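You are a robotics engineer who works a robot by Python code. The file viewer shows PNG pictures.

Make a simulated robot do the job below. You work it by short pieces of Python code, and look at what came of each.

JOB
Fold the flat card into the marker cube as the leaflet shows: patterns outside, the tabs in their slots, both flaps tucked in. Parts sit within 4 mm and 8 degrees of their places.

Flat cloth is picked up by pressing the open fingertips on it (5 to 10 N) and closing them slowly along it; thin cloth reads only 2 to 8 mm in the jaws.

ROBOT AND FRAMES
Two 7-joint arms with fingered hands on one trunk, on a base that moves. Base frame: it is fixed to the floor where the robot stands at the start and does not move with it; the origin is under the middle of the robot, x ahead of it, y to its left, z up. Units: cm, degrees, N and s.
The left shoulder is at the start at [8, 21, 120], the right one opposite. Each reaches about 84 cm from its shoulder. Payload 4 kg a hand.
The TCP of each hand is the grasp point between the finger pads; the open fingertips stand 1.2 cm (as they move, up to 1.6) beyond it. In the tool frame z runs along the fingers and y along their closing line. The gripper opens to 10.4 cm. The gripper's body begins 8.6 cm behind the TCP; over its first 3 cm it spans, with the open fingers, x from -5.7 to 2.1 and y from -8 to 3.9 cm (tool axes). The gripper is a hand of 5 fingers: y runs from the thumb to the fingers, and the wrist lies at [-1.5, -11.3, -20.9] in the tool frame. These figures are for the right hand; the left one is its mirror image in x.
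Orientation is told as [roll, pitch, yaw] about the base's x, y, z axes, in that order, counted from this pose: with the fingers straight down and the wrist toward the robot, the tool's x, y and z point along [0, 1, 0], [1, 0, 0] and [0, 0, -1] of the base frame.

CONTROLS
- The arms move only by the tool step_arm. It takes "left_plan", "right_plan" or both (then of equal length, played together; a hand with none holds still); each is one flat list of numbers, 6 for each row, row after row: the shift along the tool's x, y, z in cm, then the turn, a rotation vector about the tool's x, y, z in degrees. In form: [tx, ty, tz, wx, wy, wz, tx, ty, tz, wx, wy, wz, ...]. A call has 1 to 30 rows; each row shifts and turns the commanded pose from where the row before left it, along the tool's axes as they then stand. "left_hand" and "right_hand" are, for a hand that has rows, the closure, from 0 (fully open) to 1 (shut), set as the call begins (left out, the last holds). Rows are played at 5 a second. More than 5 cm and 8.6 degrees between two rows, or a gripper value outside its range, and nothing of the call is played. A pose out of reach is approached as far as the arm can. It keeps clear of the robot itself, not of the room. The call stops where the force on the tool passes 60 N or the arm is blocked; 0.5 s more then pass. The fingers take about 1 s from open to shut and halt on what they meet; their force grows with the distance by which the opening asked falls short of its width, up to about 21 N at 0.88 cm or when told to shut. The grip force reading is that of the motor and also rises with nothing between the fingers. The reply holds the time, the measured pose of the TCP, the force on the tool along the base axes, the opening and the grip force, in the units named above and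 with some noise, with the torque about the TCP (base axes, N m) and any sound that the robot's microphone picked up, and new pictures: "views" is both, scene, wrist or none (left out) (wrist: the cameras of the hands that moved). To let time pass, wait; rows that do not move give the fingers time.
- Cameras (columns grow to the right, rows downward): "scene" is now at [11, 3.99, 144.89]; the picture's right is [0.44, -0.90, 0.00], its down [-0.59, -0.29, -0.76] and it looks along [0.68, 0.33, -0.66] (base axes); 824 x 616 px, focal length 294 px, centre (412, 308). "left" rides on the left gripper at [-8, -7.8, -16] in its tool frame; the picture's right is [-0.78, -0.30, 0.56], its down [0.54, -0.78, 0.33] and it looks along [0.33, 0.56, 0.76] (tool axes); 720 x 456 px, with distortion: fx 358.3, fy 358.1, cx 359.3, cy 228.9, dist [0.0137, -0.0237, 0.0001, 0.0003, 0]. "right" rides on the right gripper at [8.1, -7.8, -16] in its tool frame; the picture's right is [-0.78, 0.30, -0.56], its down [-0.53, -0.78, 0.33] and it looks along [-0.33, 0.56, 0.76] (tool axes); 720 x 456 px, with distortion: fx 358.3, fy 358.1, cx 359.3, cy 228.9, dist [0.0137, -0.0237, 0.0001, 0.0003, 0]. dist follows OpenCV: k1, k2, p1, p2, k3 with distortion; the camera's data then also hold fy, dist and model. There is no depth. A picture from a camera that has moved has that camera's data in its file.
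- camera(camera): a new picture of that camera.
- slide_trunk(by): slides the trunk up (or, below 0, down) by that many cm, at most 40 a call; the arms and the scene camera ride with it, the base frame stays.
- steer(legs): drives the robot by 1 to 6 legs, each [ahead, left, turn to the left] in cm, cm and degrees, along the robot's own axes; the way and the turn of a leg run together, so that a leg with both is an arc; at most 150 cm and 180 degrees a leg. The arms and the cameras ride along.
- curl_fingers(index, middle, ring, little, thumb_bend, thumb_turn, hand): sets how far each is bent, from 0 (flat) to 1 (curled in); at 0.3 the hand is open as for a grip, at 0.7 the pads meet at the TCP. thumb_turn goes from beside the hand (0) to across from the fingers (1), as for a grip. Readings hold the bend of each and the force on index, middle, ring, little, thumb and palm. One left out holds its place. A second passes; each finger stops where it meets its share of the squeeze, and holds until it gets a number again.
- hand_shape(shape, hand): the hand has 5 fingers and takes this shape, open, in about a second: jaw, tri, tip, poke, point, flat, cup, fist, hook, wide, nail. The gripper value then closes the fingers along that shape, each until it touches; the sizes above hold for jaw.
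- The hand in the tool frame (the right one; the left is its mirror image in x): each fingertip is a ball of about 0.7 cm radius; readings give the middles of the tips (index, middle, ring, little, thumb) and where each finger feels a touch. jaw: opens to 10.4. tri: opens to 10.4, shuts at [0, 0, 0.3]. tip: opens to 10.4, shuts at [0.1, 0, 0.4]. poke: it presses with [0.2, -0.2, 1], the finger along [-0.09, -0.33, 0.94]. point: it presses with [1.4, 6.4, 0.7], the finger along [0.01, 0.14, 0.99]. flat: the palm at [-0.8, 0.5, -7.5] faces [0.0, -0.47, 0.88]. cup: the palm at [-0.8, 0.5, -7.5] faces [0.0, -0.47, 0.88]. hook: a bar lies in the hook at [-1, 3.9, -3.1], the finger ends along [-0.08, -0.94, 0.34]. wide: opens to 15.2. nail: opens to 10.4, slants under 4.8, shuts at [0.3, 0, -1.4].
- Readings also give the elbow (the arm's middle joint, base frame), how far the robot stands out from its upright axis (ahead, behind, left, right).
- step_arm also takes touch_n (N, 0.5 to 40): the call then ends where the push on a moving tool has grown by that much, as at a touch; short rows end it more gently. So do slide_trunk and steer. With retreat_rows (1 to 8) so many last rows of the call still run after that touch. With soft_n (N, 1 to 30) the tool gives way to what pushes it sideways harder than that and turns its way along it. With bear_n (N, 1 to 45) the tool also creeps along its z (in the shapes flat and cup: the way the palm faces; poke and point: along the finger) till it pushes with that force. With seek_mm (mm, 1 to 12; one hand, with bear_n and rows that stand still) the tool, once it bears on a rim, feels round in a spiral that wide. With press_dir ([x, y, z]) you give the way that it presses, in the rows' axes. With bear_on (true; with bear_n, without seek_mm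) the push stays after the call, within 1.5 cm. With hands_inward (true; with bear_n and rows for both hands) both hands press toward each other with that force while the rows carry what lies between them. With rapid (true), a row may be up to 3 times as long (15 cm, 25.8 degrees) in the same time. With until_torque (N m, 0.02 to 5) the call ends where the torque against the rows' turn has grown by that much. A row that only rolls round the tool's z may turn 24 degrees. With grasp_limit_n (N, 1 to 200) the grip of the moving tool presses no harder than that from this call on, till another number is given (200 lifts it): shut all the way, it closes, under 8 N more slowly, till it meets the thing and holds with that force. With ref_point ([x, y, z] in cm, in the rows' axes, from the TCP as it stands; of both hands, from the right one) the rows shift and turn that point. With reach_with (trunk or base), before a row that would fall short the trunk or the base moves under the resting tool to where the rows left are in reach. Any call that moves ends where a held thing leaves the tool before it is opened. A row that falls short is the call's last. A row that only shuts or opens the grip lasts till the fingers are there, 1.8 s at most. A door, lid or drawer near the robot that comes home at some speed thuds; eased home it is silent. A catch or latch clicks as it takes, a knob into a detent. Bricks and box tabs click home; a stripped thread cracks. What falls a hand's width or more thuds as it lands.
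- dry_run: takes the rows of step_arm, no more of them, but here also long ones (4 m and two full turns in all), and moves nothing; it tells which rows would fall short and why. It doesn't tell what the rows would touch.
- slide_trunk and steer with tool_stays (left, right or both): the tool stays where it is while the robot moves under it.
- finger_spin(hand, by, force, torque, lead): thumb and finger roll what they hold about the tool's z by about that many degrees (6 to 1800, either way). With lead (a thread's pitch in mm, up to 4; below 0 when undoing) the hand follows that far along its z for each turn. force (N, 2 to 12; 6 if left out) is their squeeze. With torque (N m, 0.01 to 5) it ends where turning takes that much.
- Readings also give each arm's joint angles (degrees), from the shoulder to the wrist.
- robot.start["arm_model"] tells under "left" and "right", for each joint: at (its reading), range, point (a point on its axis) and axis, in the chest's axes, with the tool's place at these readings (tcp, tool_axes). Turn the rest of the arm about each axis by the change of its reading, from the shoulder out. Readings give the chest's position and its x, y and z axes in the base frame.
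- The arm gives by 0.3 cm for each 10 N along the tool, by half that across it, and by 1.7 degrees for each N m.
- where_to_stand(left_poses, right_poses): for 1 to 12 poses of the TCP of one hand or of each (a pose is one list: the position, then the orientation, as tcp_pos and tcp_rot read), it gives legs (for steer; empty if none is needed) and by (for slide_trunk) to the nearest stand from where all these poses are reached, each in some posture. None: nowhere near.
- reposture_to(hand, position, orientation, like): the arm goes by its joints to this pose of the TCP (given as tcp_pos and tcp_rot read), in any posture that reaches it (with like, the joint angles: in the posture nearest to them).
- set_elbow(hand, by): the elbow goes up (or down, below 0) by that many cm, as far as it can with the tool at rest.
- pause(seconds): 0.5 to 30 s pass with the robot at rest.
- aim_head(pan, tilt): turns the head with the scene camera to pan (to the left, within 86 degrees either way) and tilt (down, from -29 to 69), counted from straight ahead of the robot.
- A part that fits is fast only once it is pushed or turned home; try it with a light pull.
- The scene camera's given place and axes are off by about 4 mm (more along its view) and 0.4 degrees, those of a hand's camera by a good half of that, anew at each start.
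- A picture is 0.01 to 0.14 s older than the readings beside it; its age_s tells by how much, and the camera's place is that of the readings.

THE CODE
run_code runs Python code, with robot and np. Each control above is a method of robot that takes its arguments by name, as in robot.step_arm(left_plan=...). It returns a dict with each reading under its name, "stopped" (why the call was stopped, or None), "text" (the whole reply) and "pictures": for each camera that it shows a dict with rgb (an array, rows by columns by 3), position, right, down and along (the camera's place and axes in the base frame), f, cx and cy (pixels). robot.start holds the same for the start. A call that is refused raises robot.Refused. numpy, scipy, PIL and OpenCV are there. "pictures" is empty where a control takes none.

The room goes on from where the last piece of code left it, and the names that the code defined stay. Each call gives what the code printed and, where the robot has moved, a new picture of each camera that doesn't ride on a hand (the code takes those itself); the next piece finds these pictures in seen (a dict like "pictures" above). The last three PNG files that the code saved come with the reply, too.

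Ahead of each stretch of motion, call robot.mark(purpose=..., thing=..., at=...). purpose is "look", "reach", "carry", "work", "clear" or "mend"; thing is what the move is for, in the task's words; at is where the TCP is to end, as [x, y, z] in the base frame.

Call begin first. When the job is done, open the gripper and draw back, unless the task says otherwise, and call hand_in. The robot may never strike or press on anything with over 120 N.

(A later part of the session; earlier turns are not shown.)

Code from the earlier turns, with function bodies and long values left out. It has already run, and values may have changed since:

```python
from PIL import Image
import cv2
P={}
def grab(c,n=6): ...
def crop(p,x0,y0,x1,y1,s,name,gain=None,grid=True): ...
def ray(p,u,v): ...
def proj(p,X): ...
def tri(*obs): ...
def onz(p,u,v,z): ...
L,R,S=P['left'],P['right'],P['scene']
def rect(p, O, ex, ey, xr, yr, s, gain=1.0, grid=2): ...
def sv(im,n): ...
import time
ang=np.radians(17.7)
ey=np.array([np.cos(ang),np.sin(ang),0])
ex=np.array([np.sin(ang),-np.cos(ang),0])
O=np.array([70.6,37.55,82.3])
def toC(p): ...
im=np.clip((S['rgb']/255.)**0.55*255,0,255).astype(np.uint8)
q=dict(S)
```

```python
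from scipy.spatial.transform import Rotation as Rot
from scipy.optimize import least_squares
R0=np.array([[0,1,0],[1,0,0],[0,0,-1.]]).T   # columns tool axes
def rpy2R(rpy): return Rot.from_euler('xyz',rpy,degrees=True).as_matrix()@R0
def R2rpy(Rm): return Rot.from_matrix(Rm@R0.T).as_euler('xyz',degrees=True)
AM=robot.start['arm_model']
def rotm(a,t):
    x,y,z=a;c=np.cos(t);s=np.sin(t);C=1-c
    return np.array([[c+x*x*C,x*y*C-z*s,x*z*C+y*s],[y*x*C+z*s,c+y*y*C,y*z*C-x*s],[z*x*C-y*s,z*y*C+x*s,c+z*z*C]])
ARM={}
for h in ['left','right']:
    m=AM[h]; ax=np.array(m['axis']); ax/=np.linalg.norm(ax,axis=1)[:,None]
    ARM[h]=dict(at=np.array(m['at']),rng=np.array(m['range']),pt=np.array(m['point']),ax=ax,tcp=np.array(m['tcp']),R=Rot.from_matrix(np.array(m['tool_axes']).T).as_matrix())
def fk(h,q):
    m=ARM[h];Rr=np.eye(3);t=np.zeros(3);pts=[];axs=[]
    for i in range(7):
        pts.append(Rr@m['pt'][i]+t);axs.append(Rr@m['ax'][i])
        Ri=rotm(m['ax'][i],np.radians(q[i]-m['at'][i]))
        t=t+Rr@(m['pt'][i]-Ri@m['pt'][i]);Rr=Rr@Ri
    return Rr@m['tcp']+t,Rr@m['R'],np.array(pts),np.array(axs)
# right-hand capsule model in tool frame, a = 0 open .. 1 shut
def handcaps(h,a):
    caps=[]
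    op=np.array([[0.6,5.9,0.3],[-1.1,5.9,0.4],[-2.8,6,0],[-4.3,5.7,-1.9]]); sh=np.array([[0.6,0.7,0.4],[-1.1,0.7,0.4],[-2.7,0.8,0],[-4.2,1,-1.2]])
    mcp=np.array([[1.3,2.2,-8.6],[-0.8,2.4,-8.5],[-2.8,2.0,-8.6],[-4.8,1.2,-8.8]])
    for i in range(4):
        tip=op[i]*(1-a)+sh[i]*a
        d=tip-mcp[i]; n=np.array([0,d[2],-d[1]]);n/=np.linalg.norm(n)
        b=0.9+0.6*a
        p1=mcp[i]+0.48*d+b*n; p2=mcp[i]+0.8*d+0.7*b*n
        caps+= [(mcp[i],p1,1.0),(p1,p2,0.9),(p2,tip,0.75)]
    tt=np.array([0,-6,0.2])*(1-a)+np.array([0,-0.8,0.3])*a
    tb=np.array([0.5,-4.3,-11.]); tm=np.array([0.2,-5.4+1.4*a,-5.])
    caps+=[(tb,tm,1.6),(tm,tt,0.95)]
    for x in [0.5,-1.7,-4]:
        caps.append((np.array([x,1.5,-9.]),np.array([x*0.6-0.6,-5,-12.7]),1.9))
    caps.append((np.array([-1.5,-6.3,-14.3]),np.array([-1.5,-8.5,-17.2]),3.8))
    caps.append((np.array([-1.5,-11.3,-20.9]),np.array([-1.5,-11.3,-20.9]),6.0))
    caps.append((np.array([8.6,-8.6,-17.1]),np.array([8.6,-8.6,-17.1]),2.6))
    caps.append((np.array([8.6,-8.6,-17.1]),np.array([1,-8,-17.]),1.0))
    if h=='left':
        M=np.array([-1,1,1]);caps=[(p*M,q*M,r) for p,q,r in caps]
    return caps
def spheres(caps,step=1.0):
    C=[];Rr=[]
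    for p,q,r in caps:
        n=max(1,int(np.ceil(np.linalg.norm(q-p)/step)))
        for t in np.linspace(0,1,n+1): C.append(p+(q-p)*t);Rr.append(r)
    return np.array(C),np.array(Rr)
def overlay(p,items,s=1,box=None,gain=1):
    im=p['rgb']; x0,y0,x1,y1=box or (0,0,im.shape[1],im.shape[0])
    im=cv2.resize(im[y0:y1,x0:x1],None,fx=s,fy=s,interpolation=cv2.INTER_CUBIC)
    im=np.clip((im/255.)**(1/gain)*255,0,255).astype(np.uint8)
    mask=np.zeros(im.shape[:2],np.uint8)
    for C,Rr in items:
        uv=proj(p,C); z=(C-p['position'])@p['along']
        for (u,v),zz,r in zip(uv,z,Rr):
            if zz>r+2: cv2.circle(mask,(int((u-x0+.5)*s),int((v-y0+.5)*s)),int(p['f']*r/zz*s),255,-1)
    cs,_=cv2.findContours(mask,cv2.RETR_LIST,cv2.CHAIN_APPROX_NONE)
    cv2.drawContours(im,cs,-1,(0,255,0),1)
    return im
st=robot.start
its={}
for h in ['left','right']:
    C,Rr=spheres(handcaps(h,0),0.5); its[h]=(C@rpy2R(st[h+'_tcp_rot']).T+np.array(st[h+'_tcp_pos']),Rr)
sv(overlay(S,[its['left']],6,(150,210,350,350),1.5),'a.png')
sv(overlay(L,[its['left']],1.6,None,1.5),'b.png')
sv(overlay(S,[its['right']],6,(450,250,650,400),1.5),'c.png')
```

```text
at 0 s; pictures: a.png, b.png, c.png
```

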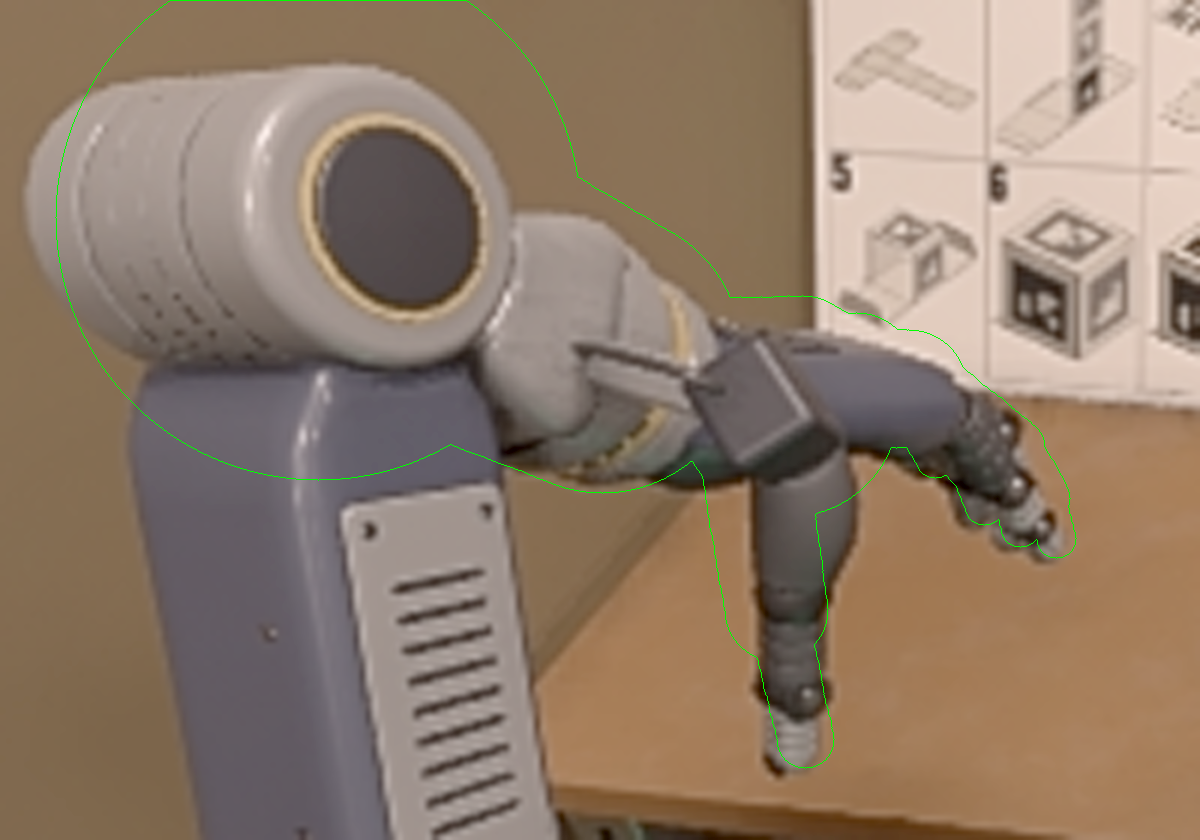

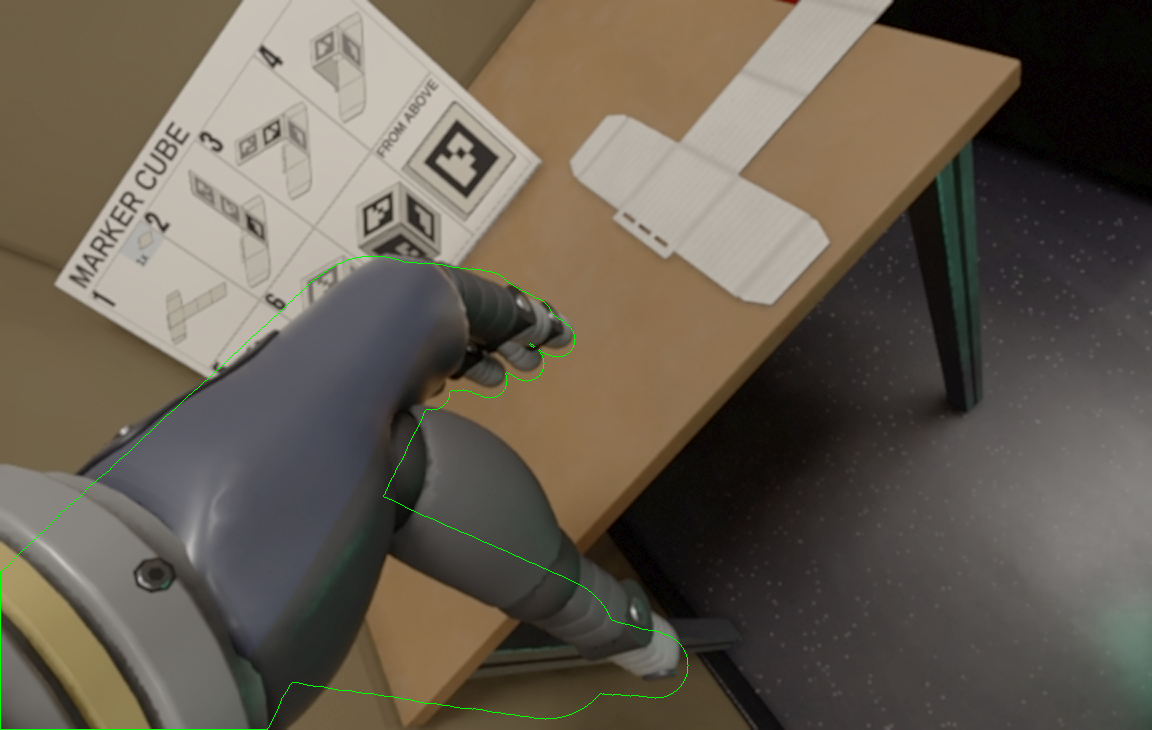

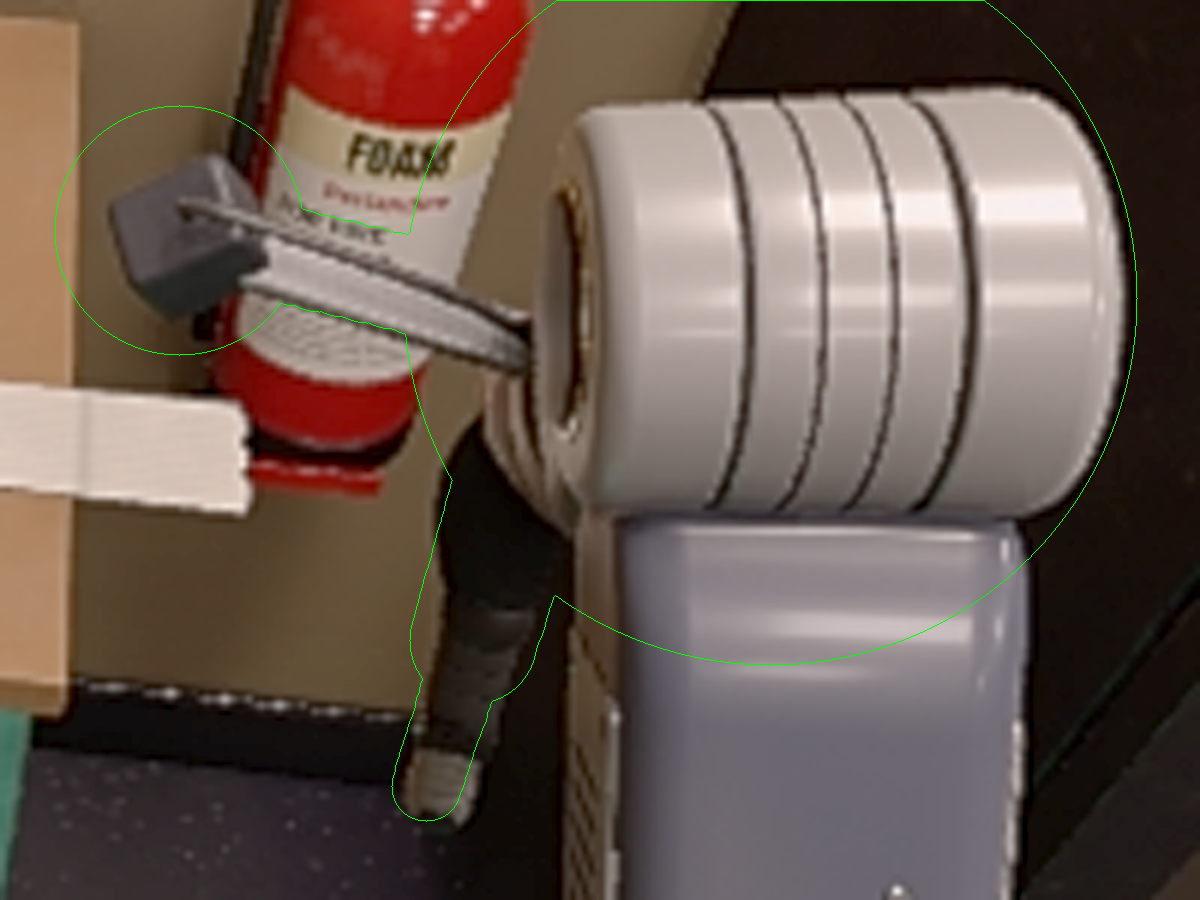

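```python
def handcaps(h,a,curl=()):
    caps=[]
    op=np.array([[0.6,5.9,0.3],[-1.1,5.9,0.4],[-2.8,6,0],[-4.3,5.7,-1.9]]); sh=np.array([[0.6,0.7,0.4],[-1.1,0.7,0.4],[-2.7,0.8,0],[-4.2,1,-1.2]])
    mcp=np.array([[1.3,2.2,-8.4],[-0.8,2.4,-8.3],[-2.8,2.0,-8.4],[-4.8,1.2,-8.6]])
    for i in range(4):
        tip=op[i]*(1-a)+sh[i]*a
        d=tip-mcp[i]; n=np.array([0,d[2],-d[1]]);n/=np.linalg.norm(n)
        b=0.8+0.6*a
        p1=mcp[i]+0.48*d+b*n; p2=mcp[i]+0.8*d+0.7*b*n
        caps+= [(mcp[i],p1,1.0),(p1,p2,0.9),(p2,tip,0.75)]
    tt=np.array([0,-6,0.2])*(1-a)+np.array([0,-0.8,0.3])*a
    tb=np.array([0.2,-2.7,-9.]); tm=np.array([0.1,-4.6+1.8*a,-3.8])
    caps+=[(tb,tm*0.7+tb*0.3,1.6),(tb,tm,1.1),(tm,tt,0.85)]
    for x in [0.5,-1.7,-4]:
        caps.append((np.array([x,1.5,-9.]),np.array([x*0.6-0.6,-5,-12.7]),1.8))
    caps.append((np.array([-1.5,-6.5,-14.6]),np.array([-1.5,-8.5,-17.2]),3.4))
    caps.append((np.array([-1.5,-11.3,-20.9]),np.array([-1.5,-11.3,-20.9]),5.6))
    caps.append((np.array([8.5,-8.4,-16.9]),np.array([8.5,-8.4,-16.9]),2.1))
    caps.append((np.array([8.5,-8.4,-16.9]),np.array([1,-8,-17.]),0.9))
    if h=='left':
        M=np.array([-1,1,1]);caps=[(p*M,q*M,r) for p,q,r in caps]
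    return caps
def ik(h,p,Rm,q0,iters=40,bias=0.0,qref=None):
    m=ARM[h];q=np.array(q0,float);lo,hi=m['rng'].T
    for it in range(iters):
        t,Rr,pts,axs=fk(h,q)
        e=np.r_[(p-t)/25,Rot.from_matrix(Rm@Rr.T).as_rotvec()]
        J=np.vstack([np.cross(axs,t-pts).T/25,axs.T])
        Ji=J.T@np.linalg.inv(J@J.T+1e-4*np.eye(6))
        dq=Ji@e
        if bias and it<6:
            u=(q-(lo+hi)/2)/((hi-lo)/2)
            g=-(u**7)*1.0
            g[5]+=0
            dq=dq+(np.eye(7)-Ji@J)@(bias*g)
        n=np.abs(dq).max()
        if n>0.3: dq*=0.3/n
        q=np.clip(q+np.degrees(dq),lo,hi)
        if np.linalg.norm(e)<2e-4 and (it>=6 or not bias): break
    t,Rr,pts,axs=fk(h,q)
    return q,np.linalg.norm(np.r_[(p-t)/25,Rot.from_matrix(Rm@Rr.T).as_rotvec()])
# card frame -> chest frame for a stand (X,Y,Z,heading rel. to card +Y)
def c2chest(stand):
    a=np.radians(stand[3]); f=np.array([-np.sin(a),np.cos(a),0]); l=np.array([-np.cos(a),-np.sin(a),0])
    M=np.array([f,l,[0,0,1]]); return M,np.array(stand[:3],float)
H1=3.95;LA=7.95;LB=7.95
def dirv(a): a=np.radians(a); return np.array([np.cos(a),0,np.sin(a)])
def nrm(a): a=np.radians(a); return np.array([-np.sin(a),0,np.cos(a)])
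def chain(th):
    a1,a2,a3=np.cumsum(th)
    h1=np.array([H1,0,0]);h2=h1+LA*dirv(a1);h3=h2+LB*dirv(a2)
    return h1,h2,h3,a3
def pinch(th,opt,tau,s=4.0,yp=-2.0):
    h1,h2,h3,a=chain(th); d=dirv(a);n=nrm(a);Y=np.array([0,1.,0])
    t=np.radians(tau); z=np.cos(t)*Y+np.sin(t)*d
    y=n if opt=='PD' else -n
    return h3+s*d+yp*Y,np.array([np.cross(y,z),y,z]).T
keys=np.array([[0,0,0],[40,12,8],[85,25,15],[90,55,40],[90,72,80],[90,82,98],[90,90,90]],float)
def dense(keys,step=8):
    out=[keys[0]]
    for a,b in zip(keys[:-1],keys[1:]):
        n=int(np.ceil(max(abs((b-a).sum()),np.abs(b-a).max())/step))
        out+= [a+(b-a)*t for t in np.linspace(0,1,n+1)[1:]]
    return np.array(out)
TH=dense(keys)
rng=np.random.default_rng(0)
def sols(h,p,Rm,n=12):
    lo,hi=ARM[h]['rng'].T;out=[]
    for i in range(n):
        q0=ARM[h]['at'].copy(); q0[4:]=rng.uniform(lo[4:],hi[4:]); q0[2]=rng.uniform(-60,60)
        q,e=ik(h,p,Rm,q0,80)
        if e<2e-3 and not any(np.abs(q-o).max()<25 for o in out): out.append(q)
    return out
def track(h,poses,stand,q,bias=0.3):
    M,c=c2chest(stand);Q=[];E=[]
    for p,Rm in poses:
        q,e=ik(h,M@(p-c),M@Rm,q,25,bias);Q.append(q);E.append(e)
    return np.array(Q),np.array(E)
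np.set_printoptions(suppress=True,linewidth=200,precision=2)
t0=time.time()
for opt in ['PD','PU']:
  for stand in [(0,-62,30,0),(-10,-62,30,0),(0,-62,15,0),(0,-55,38,0)]:
    poses=[pinch(t,opt,25) for t in TH];M,c=c2chest(stand)
    for q in sols('right',M@(poses[0][0]-c),M@poses[0][1],8):
        Q,E=track('right',poses,stand,q)
        if E.max()<0.01: print(opt,stand,'step',np.abs(np.diff(Q,axis=0)).max().round(),'\n   ',Q[0].round(),Q[-1].round(),'min|j6|',np.abs(Q[:,5]).min().round(),Q.min(0).round(),Q.max(0).round())
print(time.time()-t0)
```

```text
PD (0, -62, 30, 0) step 14.0 
    [ -1.  14. -11.  49.  32.  72. -33.] [ -26.   83. -126.   51. -131.   98.   23.] min|j6| 29.0 [ -26.    9. -126.   49. -159.   29.  -40.] [ 24.  94. -11. 100.  32.  99.  65.]
PD (0, -62, 30, 0) step 24.0 
    [  -8.   14.   -0.   49. -152.  -71.  149.] [ -26.   83. -126.   51. -131.   98.   23.] min|j6| 10.0 [ -26.   13. -126.   49. -157.  -71.   22.] [ 58.  94.  -0. 100. -99.  99. 149.]
PD (-10, -62, 30, 0) step 12.0 
    [  0.  14.  14.  49.   8.  65. -13.] [  -9.   88. -130.   73. -135.   98.   30.] min|j6| 52.0 [  -9.   13. -130.   49. -154.   52.  -17.] [ 30.  95.  14. 104.   8.  98.  53.]
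PD (-10, -62, 30, 0) step 10.0 
    [ 23.  15. -22.  49.  23.  67. -19.] [  -9.   88. -130.   73. -135.   98.   30.] min|j6| 39.0 [  -9.   14. -130.   49. -148.   39.  -24.] [ 49.  95. -22. 104.  23.  98.  55.]
PD (0, -62, 15, 0) step 13.0 
    [-62.  20.  71.  83.   2.  40. -27.] [ -22.  104. -123.   63. -123.  104.   14.] min|j6| 30.0 [ -62.   16. -123.   63. -146.   30.  -27.] [ 16. 107.  71. 106.   2. 105.  55.]
PD (0, -62, 15, 0) step 25.0 
    [ -25.   10.   20.   83. -148.  -44.  133.] [ -22.  104. -123.   63. -123.  104.   14.] min|j6| 6.0 [ -25.   10. -123.   63. -156.  -44.   13.] [  59.  107.   20.  106. -105.  105.  133.]
PD (0, -62, 15, 0) step 15.0 
    [-20.  10.  14.  83.  34.  45. -48.] [ -22.  104. -123.   63. -123.  104.   14.] min|j6| 20.0 [ -22.   10. -123.   63. -139.   20.  -48.] [ 30. 107.  14. 106.  34. 105.  61.]
PD (0, -62, 15, 0) step 12.0 
    [-66.  37.  94.  83. -34.  45.  -4.] [ -22.  104. -123.   63. -123.  104.   14.] min|j6| 37.0 [ -66.   24. -123.   63. -148.   37.   -5.] [ 15. 107.  94. 106. -34. 105.  54.]
PU (0, -62, 30, 0) step 17.0 
    [-20.  17.   9.  90. 146.  63.  38.] [  24.   75. -109.   89.   -7.  -28.   17.] min|j6| 2.0 [ -38.   17. -110.   61.  -51.  -29.   -7.] [ 32.  79.  12.  90. 146.  71.  40.]
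PU (0, -62, 30, 0) step 8.0 
    [ 13.  19. -33.  90. 152.  69.  48.] [ 27.  62. -96.  89.   4. -28. -11.] min|j6| 1.0 [-23.  19. -97.  61. -12. -29. -16.] [ 31.  65. -19.  90. 152.  79.  48.]
PU (-10, -62, 30, 0) step 8.0 
    [-36.  87. 128.  92.  -3. -27.  77.] [ -25.   19.   23.   95. -142.   57.   61.] min|j6| 1.0 [ -72.   17.   23.   73. -143.  -27.   38.] [-25.  87. 128.  96.  -3.  59.  84.]
PU (-10, -62, 30, 0) step 22.0 
    [-48.  64. 106.  92. 157.  33. -51.] [  -8.   18.    2.   95. -140.   54.   66.] min|j6| 12.0 [ -67.   13.    2.   73. -141.   12.  -51.] [ -8.  64. 106.  96. 157.  56.  67.]
PU (-10, -62, 30, 0) step 17.0 
    [-50.  53.  96.  92. 154.  38. -34.] [  -8.   18.    1.   95. -140.   54.   66.] min|j6| 20.0 [ -66.   13.    1.   73. -141.   20.  -34.] [ -8.  53.  96.  96. 154.  56.  67.]
PU (-10, -62, 30, 0) step 12.0 
    [-50.  53.  97.  92. -26. -38. 146.] [ -28.   19.   27.   95. -143.   58.   60.] min|j6| 1.0 [ -71.   19.   27.   73. -144.  -38.   42.] [-28.  71. 109.  96. -26.  60. 146.]
PU (-10, -62, 30, 0) step 11.0 
    [-33.  20.  48.  92. 156.  53.  10.] [   4.   18.  -13.   95. -139.   51.   69.] min|j6| 37.0 [ -49.   12.  -13.   73. -140.   37.    9.] [  4.  23.  51.  96. 156.  53.  71.]
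PU (0, -62, 15, 0) step 9.0 
    [-18.  33.   7. 101. 149.  87.  23.] [ 22.  65. -68.  97.  34. -50. -43.] min|j6| 0.0 [-42.  27. -68.  79.  21. -51. -43.] [ 23.  67.  19. 101. 149.  87.  23.]
PU (0, -62, 15, 0) step 12.0 
    [-52.  47.  55. 101. 131.  70.   3.] [ 26.  79. -82.  97.  34. -41. -26.] min|j6| 0.0 [-58.  26. -82.  79.   4. -42. -26.] [ 28.  81.  55. 101. 131.  70.   3.]
PU (0, -62, 15, 0) step 10.0 
    [ -2.  34. -14. 101. 156.  91.  31.] [ 19.  60. -62.  97.  32. -53. -49.] min|j6| 0.0 [-37.  27. -62.  79.  27. -54. -49.] [ 20.  61.  10. 101. 156.  91.  31.]
PU (0, -62, 15, 0) step 16.0 
    [-55. 112. 119. 101. 121.  10. -56.] [ -46.   45.   33.   97.    9.  -73. -104.] min|j6| 0.0 [ -76.   44.   33.   79.    7.  -74. -130.] [-46. 119. 125. 101. 131.  10. -52.]
PU (0, -55, 38, 0) step 22.0 
    [ -5.   0. -10.  92. 140.  55.  53.] [ -11.    6.  -17.   93. -157.   30.   83.] min|j6| 19.0 [ -32.    0.  -25.   59. -158.   19.  -12.] [ -1.  18. -10.  94. 140.  85.  85.]
PU (0, -55, 38, 0) step 17.0 
    [104. -55. -60.  92. -23. -17. 148.] [  86.  -25.  -91.   93. -150.   42.   44.] min|j6| 1.0 [  84.  -66.  -95.   58. -151.  -17.   15.] [105. -14. -56.  94.  33.  71. 148.]
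PU (0, -55, 38, 0) step 21.0 
    [-78.   0.  63.  92. 140.  55.  53.] [ -42.    6.   16.   93. -155.   31.   78.] min|j6| 21.0 [ -78.    0.   11.   59. -157.   21.   -7.] [-34.  18.  63.  94. 140.  77.  80.]
11.273733615875244
at 0 s; pictures: none, as the robot has not moved
```

```python
def boxd(P,c,Rm,hs):
    q=np.abs((P-c)@Rm)-hs
    return np.linalg.norm(np.maximum(q,0),axis=1)+np.minimum(q.max(1),0)
I3=np.eye(3)
def table_d(P,xr,yf):
    d1=boxd(P,np.array([xr-33,yf+28,-1.7]),I3,np.array([33,28,1.45]))
    d2=boxd(P,np.array([xr-2.5,yf+3.5,-40]),I3,np.array([2.3,2.3,39]))
    return np.minimum(d1,d2)
def panel(a,b,hw=3.85):
    d=b-a;l=np.linalg.norm(d);d=d/l;Y=np.array([0,1.,0])
    return (a+b)/2,np.array([d,Y,np.cross(d,Y)]).T,np.array([l/2,hw,0.15])
def stripboxes(th):
    h1,h2,h3,a=chain(th)
    return [panel(h1,h2),panel(h2,h3),panel(h3,h3+8.2*dirv(a))]
CR,RR=spheres(handcaps('right',1.0),0.8)
def clear_right(TH,tau,xr,yf,s=4.0,yp=-2.0,verbose=False):
    out=[]
    for th in TH:
        p,Rm=pinch(th,'PU',tau,s,yp);W=CR@Rm.T+p
        bs=stripboxes(th)
        dt=(table_d(W,xr,yf)-RR); dl=boxd(W,np.zeros(3),I3,np.array([4,14.7,0.15]))-RR
        da=boxd(W,*bs[0])-RR; db=boxd(W,*bs[1])-RR
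        out.append([dt.min(),dl.min(),da.min(),db.min()])
        if verbose: print(th,np.array(out[-1]),CR[dt.argmin()],CR[dl.argmin()],CR[db.argmin()])
    return np.array(out)
keys=np.array([[0,0,0],[40,12,8],[85,22,15],[90,35,55],[90,60,85],[90,80,100],[90,90,90]],float)
TH=dense(keys)
for tau in [10,15,20,25,30]:
    for sl in [(5,0),(7,0),(9,0),(9,-4)]:
        print(tau,sl,clear_right(TH,tau,19.0-sl[0],-16-sl[1]).min(0))
clear_right(TH,20,10,-16,verbose=True)
```

```text
10 (5, 0) [1.57 2.47 4.14 0.1 ]
10 (7, 0) [1.57 2.47 4.14 0.1 ]
10 (9, 0) [1.57 2.47 4.14 0.1 ]
10 (9, -4) [2.78 2.47 4.14 0.1 ]
15 (5, 0) [1.08 2.07 4.12 0.1 ]
15 (7, 0) [1.08 2.07 4.12 0.1 ]
15 (9, 0) [1.08 2.07 4.12 0.1 ]
15 (9, -4) [2.77 2.07 4.12 0.1 ]
20 (5, 0) [0.32 1.32 4.09 0.1 ]
20 (7, 0) [0.32 1.32 4.09 0.1 ]
20 (9, 0) [0.32 1.32 4.09 0.1 ]
20 (9, -4) [2.75 1.32 4.09 0.1 ]
25 (5, 0) [-0.66  0.36  4.05  0.1 ]
25 (7, 0) [-0.66  0.36  4.05  0.1 ]
25 (9, 0) [-0.66  0.36  4.05  0.1 ]
25 (9, -4) [2.74 0.36 4.05 0.1 ]
30 (5, 0) [-1.84 -0.77  3.85  0.1 ]
30 (7, 0) [-1.84 -0.77  3.85  0.1 ]
30 (9, 0) [-1.84 -0.77  3.85  0.1 ]
30 (9, -4) [ 1.94 -0.77  3.85  0.1 ]
[0. 0. 0.] [ 5.15 11.12  5.26  0.1 ] [-3.8   0.2  -9.74] [ -3.6   -1.1  -10.48] [-4.2  1.  -1.2]
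[5.  1.5 1. ] [ 5.23 11.06  5.3   0.11] [-3.8   0.2  -9.74] [ -3.6   -1.1  -10.48] [-4.2  1.  -1.2]
[10.  3.  2.] [ 5.41 10.87  5.34  0.11] [-3.8   0.2  -9.74] [ -1.5 -11.3 -20.9] [-4.2  1.  -1.2]
[15.   4.5  3. ] [ 5.66 10.54  5.39  0.12] [-3.9   0.85 -9.37] [ -1.5 -11.3 -20.9] [-4.2  1.  -1.2]
[20.  6.  4.] [ 5.99 10.21  5.43  0.12] [-3.9   0.85 -9.37] [ -1.5 -11.3 -20.9] [-4.2  1.  -1.2]
[25.   7.5  5. ] [6.39 9.88 5.47 0.13] [-3.9   0.85 -9.37] [ -1.5 -11.3 -20.9] [-4.2  1.  -1.2]
[30.  9.  6.] [6.84 9.55 5.52 0.13] [-3.9   0.85 -9.37] [ -1.5 -11.3 -20.9] [-4.2  1.  -1.2]
[35.  10.5  7. ] [7.35 9.21 5.56 0.14] [-3.9   0.85 -9.37] [ -1.5 -11.3 -20.9] [-4.2  1.  -1.2]
[40. 12.  8.] [7.89 8.84 5.61 0.14] [-3.9   0.85 -9.37] [ -1.5 -11.3 -20.9] [-4.2  1.  -1.2]
[45.62 13.25  8.88] [8.19 8.36 5.65 0.14] [ -1.5 -11.3 -20.9] [ -1.5 -11.3 -20.9] [-4.2  1.  -1.2]
[51.25 14.5   9.75] [7.56 7.76 5.69 0.15] [ -1.5 -11.3 -20.9] [ -1.5 -11.3 -20.9] [-4.2  1.  -1.2]
[56.88 15.75 10.62] [6.81 7.05 5.73 0.15] [ -1.5 -11.3 -20.9] [ -1.5 -11.3 -20.9] [-4.2  1.  -1.2]
[62.5 17.  11.5] [5.96 6.26 5.78 0.15] [ -1.5 -11.3 -20.9] [ -1.5 -11.3 -20.9] [-4.2  1.  -1.2]
[68.12 18.25 12.38] [5.05 5.41 5.82 0.15] [ -1.5 -11.3 -20.9] [ -1.5 -11.3 -20.9] [-4.2  1.  -1.2]
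[73.75 19.5  13.25] [4.1  4.54 5.86 0.16] [ -1.5 -11.3 -20.9] [ -1.5 -11.3 -20.9] [-4.2  1.  -1.2]
[79.38 20.75 14.12] [3.15 3.69 5.91 0.16] [ -1.5 -11.3 -20.9] [ -1.5 -11.3 -20.9] [-4.2  1.  -1.2]
[85. 22. 15.] [2.23 2.91 5.95 0.16] [ -1.5 -11.3 -20.9] [ -1.5 -11.3 -20.9] [-4.2  1.  -1.2]
[85.62 23.62 20.  ] [1.56 2.31 6.18 0.16] [ -1.5 -11.3 -20.9] [ -1.5 -11.3 -20.9] [-4.2  1.  -1.2]
[86.25 25.25 25.  ] [1.06 1.89 6.38 0.16] [ -1.5 -11.3 -20.9] [ -1.5 -11.3 -20.9] [-4.2  1.  -1.2]
[86.88 26.88 30.  ] [0.7  1.6  6.47 0.16] [ -1.5 -11.3 -20.9] [ -1.5 -11.3 -20.9] [-4.2  1.  -1.2]
[87.5 28.5 35. ] [0.47 1.43 6.56 0.17] [ -1.5 -11.3 -20.9] [ -1.5 -11.3 -20.9] [-4.2  1.  -1.2]
[88.12 30.12 40.  ] [0.35 1.34 6.64 0.17] [ -1.5 -11.3 -20.9] [ -1.5 -11.3 -20.9] [-4.2  1.  -1.2]
[88.75 31.75 45.  ] [0.32 1.32 6.71 0.18] [ -1.5 -11.3 -20.9] [ -1.5 -11.3 -20.9] [-4.2  1.  -1.2]
[89.38 33.38 50.  ] [0.39 1.37 6.8  0.19] [ -1.5 -11.3 -20.9] [ -1.5 -11.3 -20.9] [-4.2  1.  -1.2]
[90. 35. 55.] [0.56 1.5  6.73 0.19] [ -1.5 -11.3 -20.9] [ -1.5 -11.3 -20.9] [-4.2  1.  -1.2]
[90.   38.57 59.29] [0.81 1.77 6.48 0.2 ] [ -1.5 -11.3 -20.9] [ -1.5 -11.3 -20.9] [-4.2  1.  -1.2]
[90.   42.14 63.57] [1.19 2.27 6.23 0.21] [ -1.5 -11.3 -20.9] [ -1.5 -11.3 -20.9] [-4.2  1.  -1.2]
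[90.   45.71 67.86] [1.71 2.96 5.98 0.22] [ -1.5 -11.3 -20.9] [ -1.5 -11.3 -20.9] [-4.2  1.  -1.2]
[90.   49.29 72.14] [2.38 3.77 5.74 0.23] [ -1.5 -11.3 -20.9] [ -1.5 -11.3 -20.9] [-4.2  1.  -1.2]
[90.   52.86 76.43] [3.19 4.36 5.5  0.24] [ -1.5 -11.3 -20.9] [  8.5  -8.4 -16.9] [-4.2  1.  -1.2]
[90.   56.43 80.71] [3.23 4.29 5.27 0.25] [  8.5  -8.4 -16.9] [  8.5  -8.4 -16.9] [-4.2  1.  -1.2]
[90. 60. 85.] [3.2  4.27 5.04 0.26] [  8.5  -8.4 -16.9] [  8.5  -8.4 -16.9] [-4.2  1.  -1.2]
[90. 64. 88.] [3.19 4.27 4.89 0.27] [  8.5  -8.4 -16.9] [  8.5  -8.4 -16.9] [-4.2  1.  -1.2]
[90. 68. 91.] [3.24 4.3  4.74 0.27] [  8.5  -8.4 -16.9] [  8.5  -8.4 -16.9] [-4.2  1.  -1.2]
[90. 72. 94.] [3.35 4.37 4.55 0.28] [  8.5  -8.4 -16.9] [  8.5  -8.4 -16.9] [-4.2  1.  -1.2]
[90. 76. 97.] [3.52 4.5  4.32 0.29] [  8.5  -8.4 -16.9] [0.6 0.7 0.4] [-4.2  1.  -1.2]
[ 90.  80. 100.] [3.76 3.77 4.09 0.3 ] [  8.5  -8.4 -16.9] [0.6 0.7 0.4] [-4.2  1.  -1.2]
[90. 85. 95.] [3.39 3.1  4.17 0.28] [  8.5  -8.4 -16.9] [0.6 0.7 0.4] [-4.2  1.  -1.2]
[90. 90. 90.] [2.75 2.43 4.2  0.27] [0.6 0.7 0.4] [0.6 0.7 0.4] [-4.2  1.  -1.2]
at 0 s; pictures: none, as the robot has not moved
```

```python
tau=12
TH=dense(keys,10)
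posesR=[pinch(t,'PU',tau,4.1,-1.8) for t in TH]
def toolR(y,z):
    y=np.array(y,float);z=np.array(z,float);z/=np.linalg.norm(z);y=y-(y@z)*z;y/=np.linalg.norm(y);return np.array([np.cross(y,z),y,z]).T
az=np.radians(12)
RL=toolR([np.cos(az),np.sin(az),0],[0,0,-1])
pL=np.array([0,8.5,0.8])-RL@np.array([0,10,-1.5])
def track2(h,poses,stand,q,k,qref):
    M,c=c2chest(stand);Q=[];E=[];lo,hi=ARM[h]['rng'].T
    for p,Rm in poses:
        p=M@(p-c);Rm=M@Rm
        t,Rr,pts,axs=fk(h,q);J=np.vstack([np.cross(axs,t-pts).T/25,axs.T]);N=np.linalg.svd(J)[2][-1]
        u=(q-(lo+hi)/2)/((hi-lo)/2)
        g=k*(qref-q)*np.array([1,1,1,0,0,0,0])-15*u**15
        q=q+N*np.clip(N@g,-4,4)
        q,e=ik(h,p,Rm,q,12);Q.append(q);E.append(e)
    return np.array(Q),np.array(E)
def margin(h,Q):
    lo,hi=ARM[h]['rng'].T
    return np.minimum(Q-lo,hi-Q).min(0)
t0=time.time();res=[]
qrefR=np.array([-10,35,0,90,0,0,0.])
for X in [-12,-4,4,12]:
 for Y in [-46,-54]:
  for Z in [30,38,46]:
   for hd in [0,-15]:
    stand=(X,Y,Z,hd);M,c=c2chest(stand)
    sh=np.array([7.7,20.8,0]); wl=M@(pL+np.array([-6,4,0])+RL@np.array([1.5,-11.3,-20.9])-c)
    dl=np.linalg.norm(wl-sh)
    if dl>58.5: continue
    for seed in [[-10,35,0,90,140,60,40],[-10,35,0,90,-40,-60,-140],[-10,35,0,90,-40,-60,140],[-10,50,-30,90,90,60,120]]:
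        q,e=ik('right',M@(posesR[0][0]-c),M@posesR[0][1],seed,60)
        if e>2e-3: continue
        sc=[]
        for k in [0,0.1]:
            Q,E=track2('right',posesR,stand,q,k,qrefR)
            sc.append((E.max(),margin('right',Q).min(),np.abs(Q[:,5]).min(),np.abs(np.diff(Q,axis=0)).max()))
            if E.max()>0.01: break
        sc=np.array(sc)
        if sc[:,0].max()<0.01: res.append((stand,round(dl,1),sc[:,1].min().round(),sc[:,2].min().round(),sc[:,3].max().round(),Q[0].round(),Q[-1].round()))
print(time.time()-t0)
res.sort(key=lambda r:-min(r[2],r[3]))
for r in res[:30]: print(*r)
for z in [20,30,40]: print(onz(S,413,578,z))
```

```text
55.28328990936279
(-4, -46, 46, -15) 50.2 10.0 13.0 20.0 [-23. -11.   6.  86. 154.  26.  33.] [-29.  -5. -12.  78. -62.  14. -25.]
(-4, -46, 46, 0) 54.4 10.0 9.0 16.0 [ -8. -22.   7.  93. 154.  22.  35.] [-27. -16.  -3.  86. -40.  12. -46.]
(-12, -46, 46, 0) 54.6 8.0 13.0 10.0 [-54. -34.  41.  91. 156.  22.  58.] [-28. -21.  12.  89. -61.  25. -23.]
(-4, -46, 46, 0) 54.4 17.0 8.0 12.0 [-26. -23.  17.  93. 147.  25.  50.] [-28. -16.  -2.  86. -38.  12. -47.]
(-4, -46, 46, -15) 50.2 8.0 13.0 20.0 [-14. -11.  -2.  86. 156.  25.  29.] [-28.  -5. -12.  78. -62.  14. -25.]
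(-4, -54, 46, -15) 57.1 7.0 7.0 18.0 [-12.   4.  -4.  73. 157.  27.  29.] [ -6.  10. -37.  65. -54.  14. -24.]
(-4, -54, 46, -15) 57.1 7.0 7.0 18.0 [ -4.   4. -13.  73. 157.  27.  30.] [ -5.  11. -38.  65. -54.  13. -25.]
(4, -46, 30, 0) 49.9 16.0 6.0 44.0 [-16. -17.  -5. 122. 148.  60.  38.] [  46.  -30.  -70.  109.   23.  -26. -134.]
(4, -46, 46, 0) 55.3 7.0 5.0 19.0 [-14. -19.  -6.  92. 130.  35.  63.] [  -6.   -8.  -35.   79.   27.    9. -113.]
(4, -46, 46, -15) 51.6 11.0 5.0 36.0 [-21.  -8. -12.  84. 134.  36.  58.] [ -39.    3.  -18.   71.   36.    8. -116.]
(4, -46, 46, -15) 51.6 6.0 5.0 36.0 [ -3.  -9. -27.  84. 134.  34.  54.] [ -38.    3.  -20.   71.   36.    8. -117.]
(4, -54, 46, -15) 58.4 9.0 5.0 16.0 [-22.   7. -10.  71. 140.  35.  54.] [-30.  17. -26.  57.  10.   8. -84.]
(4, -54, 46, -15) 58.4 9.0 5.0 21.0 [ -2.   8. -33.  71. 141.  37.  57.] [-29.  17. -28.  57.  13.   8. -87.]
(4, -46, 46, 0) 55.3 4.0 5.0 19.0 [ -3. -20. -13.  92. 130.  32.  59.] [  -6.   -8.  -35.   79.   26.    9. -113.]
(4, -54, 30, -15) 53.3 7.0 4.0 14.0 [ -2.  12. -33.  98. 157.  63.  36.] [-44.  17.  -4.  86.  12. -23. -93.]
(4, -46, 30, 0) 49.9 12.0 3.0 40.0 [  1. -19. -19. 122. 148.  57.  32.] [  45.  -29.  -70.  109.   22.  -26. -132.]
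(4, -46, 38, 0) 52.1 15.0 3.0 19.0 [-15. -21.  -5. 108. 141.  46.  49.] [  19.  -15.  -53.   96.   18.   -8. -113.]
(4, -54, 30, 0) 57.6 9.0 3.0 26.0 [-13.  -1.  -3. 109. 155.  61.  31.] [-28.   7.  -9.  98.   2. -25. -83.]
(4, -54, 30, -15) 53.3 8.0 3.0 37.0 [-22.  10.  -9.  98. 156.  62.  32.] [-40.  17.  -9.  86.  10. -23. -90.]
(4, -54, 38, -15) 55.3 14.0 3.0 21.0 [-22.   6. -10.  86. 150.  48.  40.] [-26.  16. -29.  74.   3.  -8. -78.]
(4, -54, 38, -15) 55.3 4.0 3.0 25.0 [ -2.   7. -32.  86. 151.  49.  43.] [-28.  16. -26.  74.   6.  -8. -82.]
(4, -54, 46, -15) 58.4 3.0 4.0 16.0 [-89.  34. 102.  71. -26. -15. 169.] [-69.  18.  33.  57. -66.  14. -29.]
(-12, -46, 46, 0) 54.6 2.0 14.0 13.0 [-48. -31.  40.  91. 162.  20.  46.] [-27. -21.  12.  89. -62.  25. -23.]
(4, -46, 38, 0) 52.1 11.0 2.0 19.0 [ -4. -21. -13. 108. 142.  43.  44.] [  19.  -15.  -53.   96.   17.   -7. -112.]
(12, -46, 46, 0) 57.4 2.0 21.0 25.0 [-25. -11. -14.  86. 124.  51.  78.] [ -41.    6.  -19.   68.   78.   22. -154.]
(12, -54, 38, -15) 57.7 9.0 2.0 40.0 [-12.  15. -40.  80. 145.  59.  60.] [ -82.   28.   42.   62.   43.   -8. -145.]
(-4, -54, 46, -15) 57.1 3.0 1.0 17.0 [-81.  18.  87.  73. -10. -22. 169.] [-69.  11.  43.  65. -84.  24. -12.]
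(-12, -46, 46, 0) 54.6 0.0 6.0 19.0 [ -9. -20.  24.  91.  18. -20. 168.] [ 26. -22. -18.  89. -88.  44. -14.]
(-12, -46, 46, -15) 50.0 0.0 12.0 12.0 [-82. -24.  56.  84. 164.  25.  45.] [-26. -10.   3.  82. -78.  29. -11.]
(-4, -46, 38, 0) 51.1 2.0 0.0 18.0 [-20. -25.  15. 110. 162.  37.  31.] [-66. -20.  24. 103. -41.  -6. -33.]
[23.76  9.87 20.  ]
[22.73  9.4  30.  ]
[21.71  8.93 40.  ]
at 0 s; pictures: none, as the robot has not moved
```

```python
Z0={}
for h in ['left','right']:
    t,Rr,pts,axs=fk(h,np.zeros(7)); print(h,t,'\n',pts,'\n',axs)
    Z0[h]=(t,Rr,pts,axs)
def zyz(Rm,a,b,c):
    # Rm = Rot(a,q1)Rot(b,q2)Rot(c,q3), c=+-a ; vectorised
    B=np.array([np.cross(b,a),b,a]).T; B=Rot.from_matrix(B).as_matrix(); s=np.sign(a@c)
    M=B.T@Rm@B
    q2=np.arccos(np.clip(M[...,2,2],-1,1)); q1=np.arctan2(M[...,1,2],M[...,0,2]); q3=np.arctan2(M[...,2,1],-M[...,2,0])
    w=lambda x:(np.degrees(x)+180)%360-180
    return np.stack([w(q1),w(q2),w(s*q3)],-1),np.stack([w(q1+np.pi),w(-q2),w(s*(q3+np.pi))],-1)
PS=np.radians(np.arange(-60,181,4.))
J4={}
for h in ['left','right']:
    qs=np.arange(10,148,1.);J4[h]=(qs,np.array([np.linalg.norm(fk(h,[0,0,0,a,0,0,0])[2][5]-Z0[h][2][1]) for a in qs]))
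def family(h,p,Rm):
    t0_,R0_,pts,axs=Z0[h]; Sh=pts[1]
    W=p+Rm@(R0_.T@(pts[5]-t0_)); d=np.linalg.norm(W-Sh)
    qs,ds=J4[h]
    if d>ds.max() or d<ds.min(): return None
    q4=np.interp(-d,-ds,qs); R4=rotm(axs[3],np.radians(q4))
    w0=pts[3]+R4@(pts[5]-pts[3])-Sh; e0=pts[3]-Sh
    def frame(w,e):
        a=w/np.linalg.norm(w);b=e-(e@a)*a;b/=np.linalg.norm(b);return np.array([a,b,np.cross(a,b)]).T
    F0=frame(w0,e0);F1=frame(W-Sh,np.array([0,0,-1.]))
    sg=1 if h=='left' else -1
    Rs=Rot.from_rotvec(np.outer(sg*PS,F1[:,0])).as_matrix()@F1@F0.T
    A,B=zyz(Rs,axs[0],axs[1],axs[2])
    sh=np.where((np.abs(A[:,0])<np.abs(B[:,0]))[:,None],A,B)
    Rw=np.swapaxes(Rs@R4,1,2)@Rm@R0_.T
    A,B=zyz(Rw,axs[4],axs[5],axs[6])
    Q=np.stack([np.c_[sh,np.full(len(PS),q4),w] for w in (A,B)])
    return Q,Sh+Rs@e0
M,c=c2chest((0,-54,38,0));p,Rm=posesR[5]
Q,El=family('right',M@(p-c),M@Rm)
print(Q[0,25],fk('right',Q[0,25])[0],M@(p-c),El[25],np.abs(fk('right',Q[1,25])[1]-M@Rm).max())
```

```text
left [  4.38  19.44 -83.5 ] 
 [[  7.7   20.81   7.06]
 [  7.72  20.82   0.06]
 [  7.73  20.82  -8.94]
 [  5.79  20.86 -29.95]
 [  7.81  20.88 -39.54]
 [  7.86  20.91 -59.95]
 [  7.87  20.91 -66.95]] 
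 [[-0. -0.  1.]
 [-0. -1. -0.]
 [-0. -0.  1.]
 [-0. -1. -0.]
 [-0. -0.  1.]
 [ 0. -1. -0.]
 [-0. -0.  1.]]
right [  4.39 -19.56 -83.54] 
 [[  7.7  -21.19   7.  ]
 [  7.72 -21.18  -0.  ]
 [  7.74 -21.17  -9.  ]
 [  5.79 -21.14 -30.01]
 [  7.81 -21.12 -39.59]
 [  7.87 -21.09 -60.  ]
 [  7.88 -21.09 -67.  ]] 
 [[ 0.  0. -1.]
 [-0. -1. -0.]
 [ 0.  0. -1.]
 [-0. -1. -0.]
 [ 0.  0. -1.]
 [-0. -1. -0.]
 [ 0.  0. -1.]]
[ 41.69  30.74 -98.7   98.76 135.26  96.87  37.57] [ 52.21 -19.02 -25.05] [ 52.2  -19.01 -25.04] [ 18.11 -32.99 -25.62] 5.1479748777949474e-05
at 0 s; pictures: none, as the robot has not moved
```

```python
def score_map(h,poses,stand):
    M,c=c2chest(stand);lo,hi=ARM[h]['rng'].T;SC=[];QQ=[];EE=[]
    for p,Rm in poses:
        f=family(h,M@(p-c),M@Rm)
        if f is None: return None
        Q,El=f
        m=np.minimum(Q-lo,hi-Q); m[...,3]*=1; m[...,1]=np.minimum(m[...,1],(Q[...,1]-0)*1.5)
        s=np.minimum(m.min(-1),np.abs(Q[...,5])*1.2)
        sg=1 if h=='left' else -1
        body=np.maximum(sg*El[:,1]-20,El[:,0]-24)*5
        s=np.minimum(s,body[None]);SC.append(s);QQ.append(Q);EE.append(El@M+c)
    return np.array(SC),np.array(QQ),np.array(EE)
def best_path(SC,QQ,b,maxd=2):
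    n=len(SC);V=SC[0,b].copy();back=[]
    for i in range(1,n):
        nv=np.full(len(PS),-1e3);bk=np.zeros(len(PS),int)
        for d in sorted(range(-maxd,maxd+1),key=abs):
            j=np.clip(np.arange(len(PS))+d,0,len(PS)-1)
            ok=np.abs(QQ[i,b]-QQ[i-1,b][j]).max(1)<35
            v=np.where(ok,np.minimum(V[j],SC[i,b]),-1e3);u=v>nv;nv[u]=v[u];bk[u]=j[u]
        V=nv;back.append(bk)
    j=V.argmax();path=[j]
    for bk in back[::-1]: j=bk[j];path.append(j)
    return V.max(),np.array(path[::-1])
t0=time.time();res=[]
for X in [-28,-20,-12,-4,4,12,20]:
 for Y in [-46,-52,-58]:
  for Z in [5,14,22,30,38,46]:
   for hd in [10,0,-15,-30]:
    stand=(X,Y,Z,hd);M,c=c2chest(stand)
    wl=M@(pL+np.array([-6,4,0])+RL@np.array([1.5,-11.3,-20.9])-c); dl=np.linalg.norm(wl-np.array([7.7,20.8,0]))
    if dl>58.5: continue
    o=score_map('right',posesR,stand)
    if o is None: continue
    for b in [0,1]:
        v,path=best_path(o[0],o[1],b)
        if v>0:
            Q=o[1][np.arange(len(path)),b,path]
            res.append((round(v),stand,round(dl,1),b,np.degrees(PS[path[[0,len(path)//2,-1]]]),Q[0].round(),Q[len(Q)//2].round(),Q[-1].round()))
print(time.time()-t0)
res.sort(key=lambda r:-r[0])
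for r in res[:40]: print(*r)
```

```text
46.28458213806152
20 (-28, -58, 14, -30) 53.0 1 [-36.  56. 116.] [-22.  59.  43.  71.  -7. -73. 142.] [ 14.  58. -73.  87. -69. -51. 151.] [  26.  102. -114.   83. -129.  -19.  148.]
20 (-20, -52, 5, -15) 52.2 1 [-60.  28.  12.] [-32.  74.  62. 106. -32. -95. 125.] [  7.  42. -44. 115. -56. -51. 101.] [ 10.  43. -18. 115.  52. -76. -93.]
19 (-28, -46, 22, -15) 46.8 1 [  0.  48. 108.] [ 32.  20.  -0. 103.  28. -78. 151.] [  72.   40. -112.  118.  -90.  -56.  153.] [  69.   90. -121.  116. -111.  -18.  103.]
19 (-12, -58, 5, -15) 56.9 1 [-40.  32.   8.] [-36.  62.  46. 100. -28. -90. 150.] [ -8.  51. -43.  96. -66. -56. 111.] [-12.  47. -11. 102.  37. -70. -94.]
18 (-28, -52, 14, 0) 58.4 1 [ -8.  84. 112.] [ 37.  34.  14. 104.  23. -93. 151.] [  72.   75. -107.  125.  -58.  -79.  151.] [  88.  104. -110.  119. -120.  -17.  128.]
18 (-28, -52, 22, -15) 52.3 1 [ -4.  44. 108.] [ 19.  27.   8.  93.  21. -74. 152.] [ 56.  37. -94. 107. -89. -51. 154.] [  59.   90. -118.  105. -112.  -18.  110.]
18 (-28, -58, 14, -15) 58.2 1 [-16.  72. 116.] [  5.  46.  22.  85.   8. -81. 151.] [ 40.  67. -90. 101. -59. -66. 151.] [  50.  104. -113.   97. -115.  -18.  132.]
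17 (-28, -46, 14, -15) 47.1 1 [ -8.  88. 112.] [ 20.  33.  15. 107.  22. -94. 152.] [  53.   79. -109.  126.  -56.  -85.  151.] [  72.  104. -110.  121. -110.  -15.  118.]
17 (-28, -46, 22, -30) 41.3 1 [  0.  56. 104.] [ 11.  27.  -0.  93.  24. -73. 154.] [  40.   46. -100.  107.  -82.  -60.  155.] [  46.   87. -116.  105. -121.  -15.  117.]
17 (-28, -52, 5, -15) 54.4 1 [-60.  16. -16.] [-16.  75.  62.  96. -26. -96. 121.] [ 11.  36. -28. 117. -41. -34.  89.] [  -8.   46.   22.  110.   51.  -98. -113.]
17 (-28, -52, 14, -15) 52.6 1 [-12.  84. 112.] [ 11.  39.  19.  97.  15. -88. 152.] [  47.   76. -102.  114.  -55.  -78.  152.] [  61.  103. -110.  110. -112.  -15.  124.]
17 (-28, -52, 14, -30) 47.3 1 [-16.  76. 112.] [-10.  46.  22.  85.   9. -81. 151.] [ 25.  70. -93. 101. -57. -68. 153.] [  36.  102. -110.   97. -124.  -15.  138.]
17 (-28, -52, 22, 0) 58.1 1 [ -8.  48. 104.] [ 33.  23.  19. 101.  25. -80. 144.] [  89.   40. -111.  117.  -91.  -54.  155.] [  87.   87. -118.  114. -129.  -16.  119.]
17 (-20, -52, 14, 0) 55.9 1 [-12.  84. 108.] [ 16.  29.  25. 117.  13. -95. 155.] [  51.   75. -106.  124.  -56.  -95.  140.] [  75.  101. -108.  126.  -44.  -16.   53.]
16 (-28, -46, 46, -15) 53.4 0 [104.  56.  56.] [  71.   59. -130.   68.  129.   13.  128.] [  67.   30. -127.   72.   68.   83.    8.] [  88.   33. -119.   77.  -36.   35.  -25.]
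16 (-12, -52, 5, 0) 56.2 1 [-60.  24.   8.] [-31.  72.  62. 123. -38. -99. 125.] [  4.  38. -42. 121. -67. -60.  92.] [  7.  39. -13. 128.  36. -83. -85.]
15 (-28, -58, 22, -15) 57.9 1 [ -8.  44. 100.] [ 11.  35.  13.  82.  16. -68. 152.] [ 40.  39. -79.  94. -89. -49. 157.] [  52.   84. -110.   93. -139.  -14.  136.]
15 (-20, -46, 5, -30) 42.0 1 [-48.  32.  16.] [-41.  66.  53. 106. -23. -99. 134.] [ -4.  45. -49. 115. -55. -53. 103.] [ -0.  44. -23. 115.  54. -73. -91.]
14 (-28, -46, 5, -30) 44.0 1 [-60.  24.   0.] [-31.  75.  62.  96. -25. -97. 121.] [  6.  39. -40. 117. -43. -38.  97.] [  -5.   44.   -0.  110.   61.  -87. -106.]
14 (-20, -46, 46, -15) 51.1 0 [92. 44. 44.] [  72.   53. -130.   78.  148.   24.  103.] [  52.   24. -122.   70.   70.   88.   -2.] [  88.   27. -126.   82.  -35.   24.  -30.]
14 (-12, -46, 46, -15) 50.0 0 [80. 28. 28.] [  69.   47. -132.   84.  150.   37.   98.] [ 26.  15. -99.  64.  66.  89.  -8.] [  85.   19. -131.   82.  -31.   14.  -39.]
14 (-12, -52, 5, -15) 51.1 1 [-36.  32.  16.] [ -35.   57.   43.  113.  -25. -100.  149.] [ -7.  47. -47. 109. -65. -61. 103.] [ -2.  44. -23. 116.  37. -72. -83.]
13 (-28, -46, 14, -30) 41.8 1 [ -4.  92. 108.] [  6.  38.   6.  97.  20. -86. 157.] [  31.   82. -106.  114.  -51.  -83.  157.] [  47.  100. -107.  110. -123.  -12.  132.]
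13 (-28, -52, 22, -30) 47.0 1 [  0.  60. 100.] [  5.  35.  -0.  81.  20. -67. 157.] [ 27.  51. -92.  94. -79. -61. 159.] [  37.   84. -110.   93. -140.  -14.  138.]
13 (-28, -58, 5, -30) 54.8 0 [-60.  56.  28.] [-29.  80.  61.  70. 151.  77. -47.] [ 11.  67. -64.  89. 128.  49. -43.] [   9.   60.  -33.   83. -105.   59.   70.]
13 (-20, -52, 22, 0) 55.6 1 [-4. 80. 92.] [ 23.  13.  16. 113.  19. -77. 156.] [  54.   64. -118.  116.  -70.  -96.  147.] [  78.   78. -116.  121.  -50.  -12.   36.]
13 (-20, -58, 14, -30) 51.3 1 [-20.  84. 116.] [-25.  49.  27.  81.  -4. -75. 159.] [  4.  77. -94.  85. -50. -76. 154.] [  17.  103. -114.   88.  -87.  -13.  108.]
12 (-20, -52, 5, -30) 47.5 1 [-36.  28.   0.] [-34.  62.  41.  94. -16. -93. 147.] [-11.  47. -40. 102. -59. -45. 108.] [ -21.   47.   -0.  102.   47.  -78. -105.]
12 (-20, -58, 5, -15) 57.8 1 [-60.  32. -24.] [-31.  76.  62.  94. -33. -85. 131.] [  6.  49. -44. 102. -59. -48. 111.] [ -30.   52.   31.  102.   33.  -89. -120.]
11 (-28, -52, 5, -30) 49.3 0 [-60.  56.  60.] [-31.  77.  61.  84. 153.  87. -53.] [ 19.  64. -67. 104. 132.  53. -51.] [ 34.  73. -64.  97. -86.  38.  80.]
11 (-20, -46, 22, -15) 44.1 1 [ 0. 84. 80.] [ 21.  11.  -1. 114.  19. -76. 161.] [  33.   67. -119.  116.  -67. -102.  147.] [  65.   69. -112.  122.   -8.  -10.  -14.]
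11 (-20, -58, 14, -15) 56.1 1 [-24.  88. 108.] [-16.  44.  36.  95.  -4. -82. 153.] [  24.   79. -100.   99.  -48.  -86.  151.] [  42.   99. -107.  102.  -53.  -10.   68.]
10 (-28, -46, 46, -30) 48.7 0 [108.  12.   4.] [  43.   61. -128.   58.  132.   12.  135.] [ 30.   7. -68.  62.  27.  63.  26.] [ 14.   7. -22.  67. -89.  59.  -6.]
10 (-28, -52, 5, -15) 54.4 0 [-60.  52.  76.] [-16.  75.  62.  96. 154.  96. -59.] [ 39.  59. -67. 117. 135.  55. -59.] [ 63.  84. -75. 110. -77.  27.  83.]
10 (-28, -52, 46, -15) 58.3 0 [104.  12.   4.] [  59.   59. -125.   58.  136.   11.  128.] [ 43.   7. -66.  62.  28.  63.  26.] [ 29.   7. -23.  67. -89.  59.  -6.]
10 (-20, -46, 5, -15) 46.6 1 [-60.  20.   4.] [ -30.   73.   62.  117.  -31. -105.  120.] [  2.  33. -39. 127. -55. -51.  88.] [  3.  38.  -6. 127.  51. -87. -92.]
10 (-20, -52, 5, 0) 57.6 1 [-60.   8. -20.] [ -13.   73.   62.  115.  -30. -105.  119.] [  1.  28. -17. 127. -51. -41.  79.] [ -11.   43.   29.  126.   41. -103. -107.]
10 (-12, -58, 5, -30) 52.7 1 [-28.  24.   0.] [-40.  61.  32.  86. -20. -85. 162.] [-31.  53. -30.  82. -74. -46. 118.] [ -34.   52.   -0.   88.   36.  -67. -105.]
9 (-28, -46, 5, -15) 49.1 1 [ -4.   8. -16.] [  28.   48.    5.  106.   25. -106.  162.] [  4.  27. -18. 129. -30. -35.  72.] [  -5.   43.   23.  121.   57. -104. -107.]
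9 (-28, -46, 5, -30) 44.0 0 [-60.  52.  76.] [-31.  75.  62.  96. 155.  97. -59.] [ 25.  59. -67. 117. 136.  55. -59.] [ 48.  84. -75. 110. -75.  27.  82.]
at 0 s; pictures: none, as the robot has not moved
```

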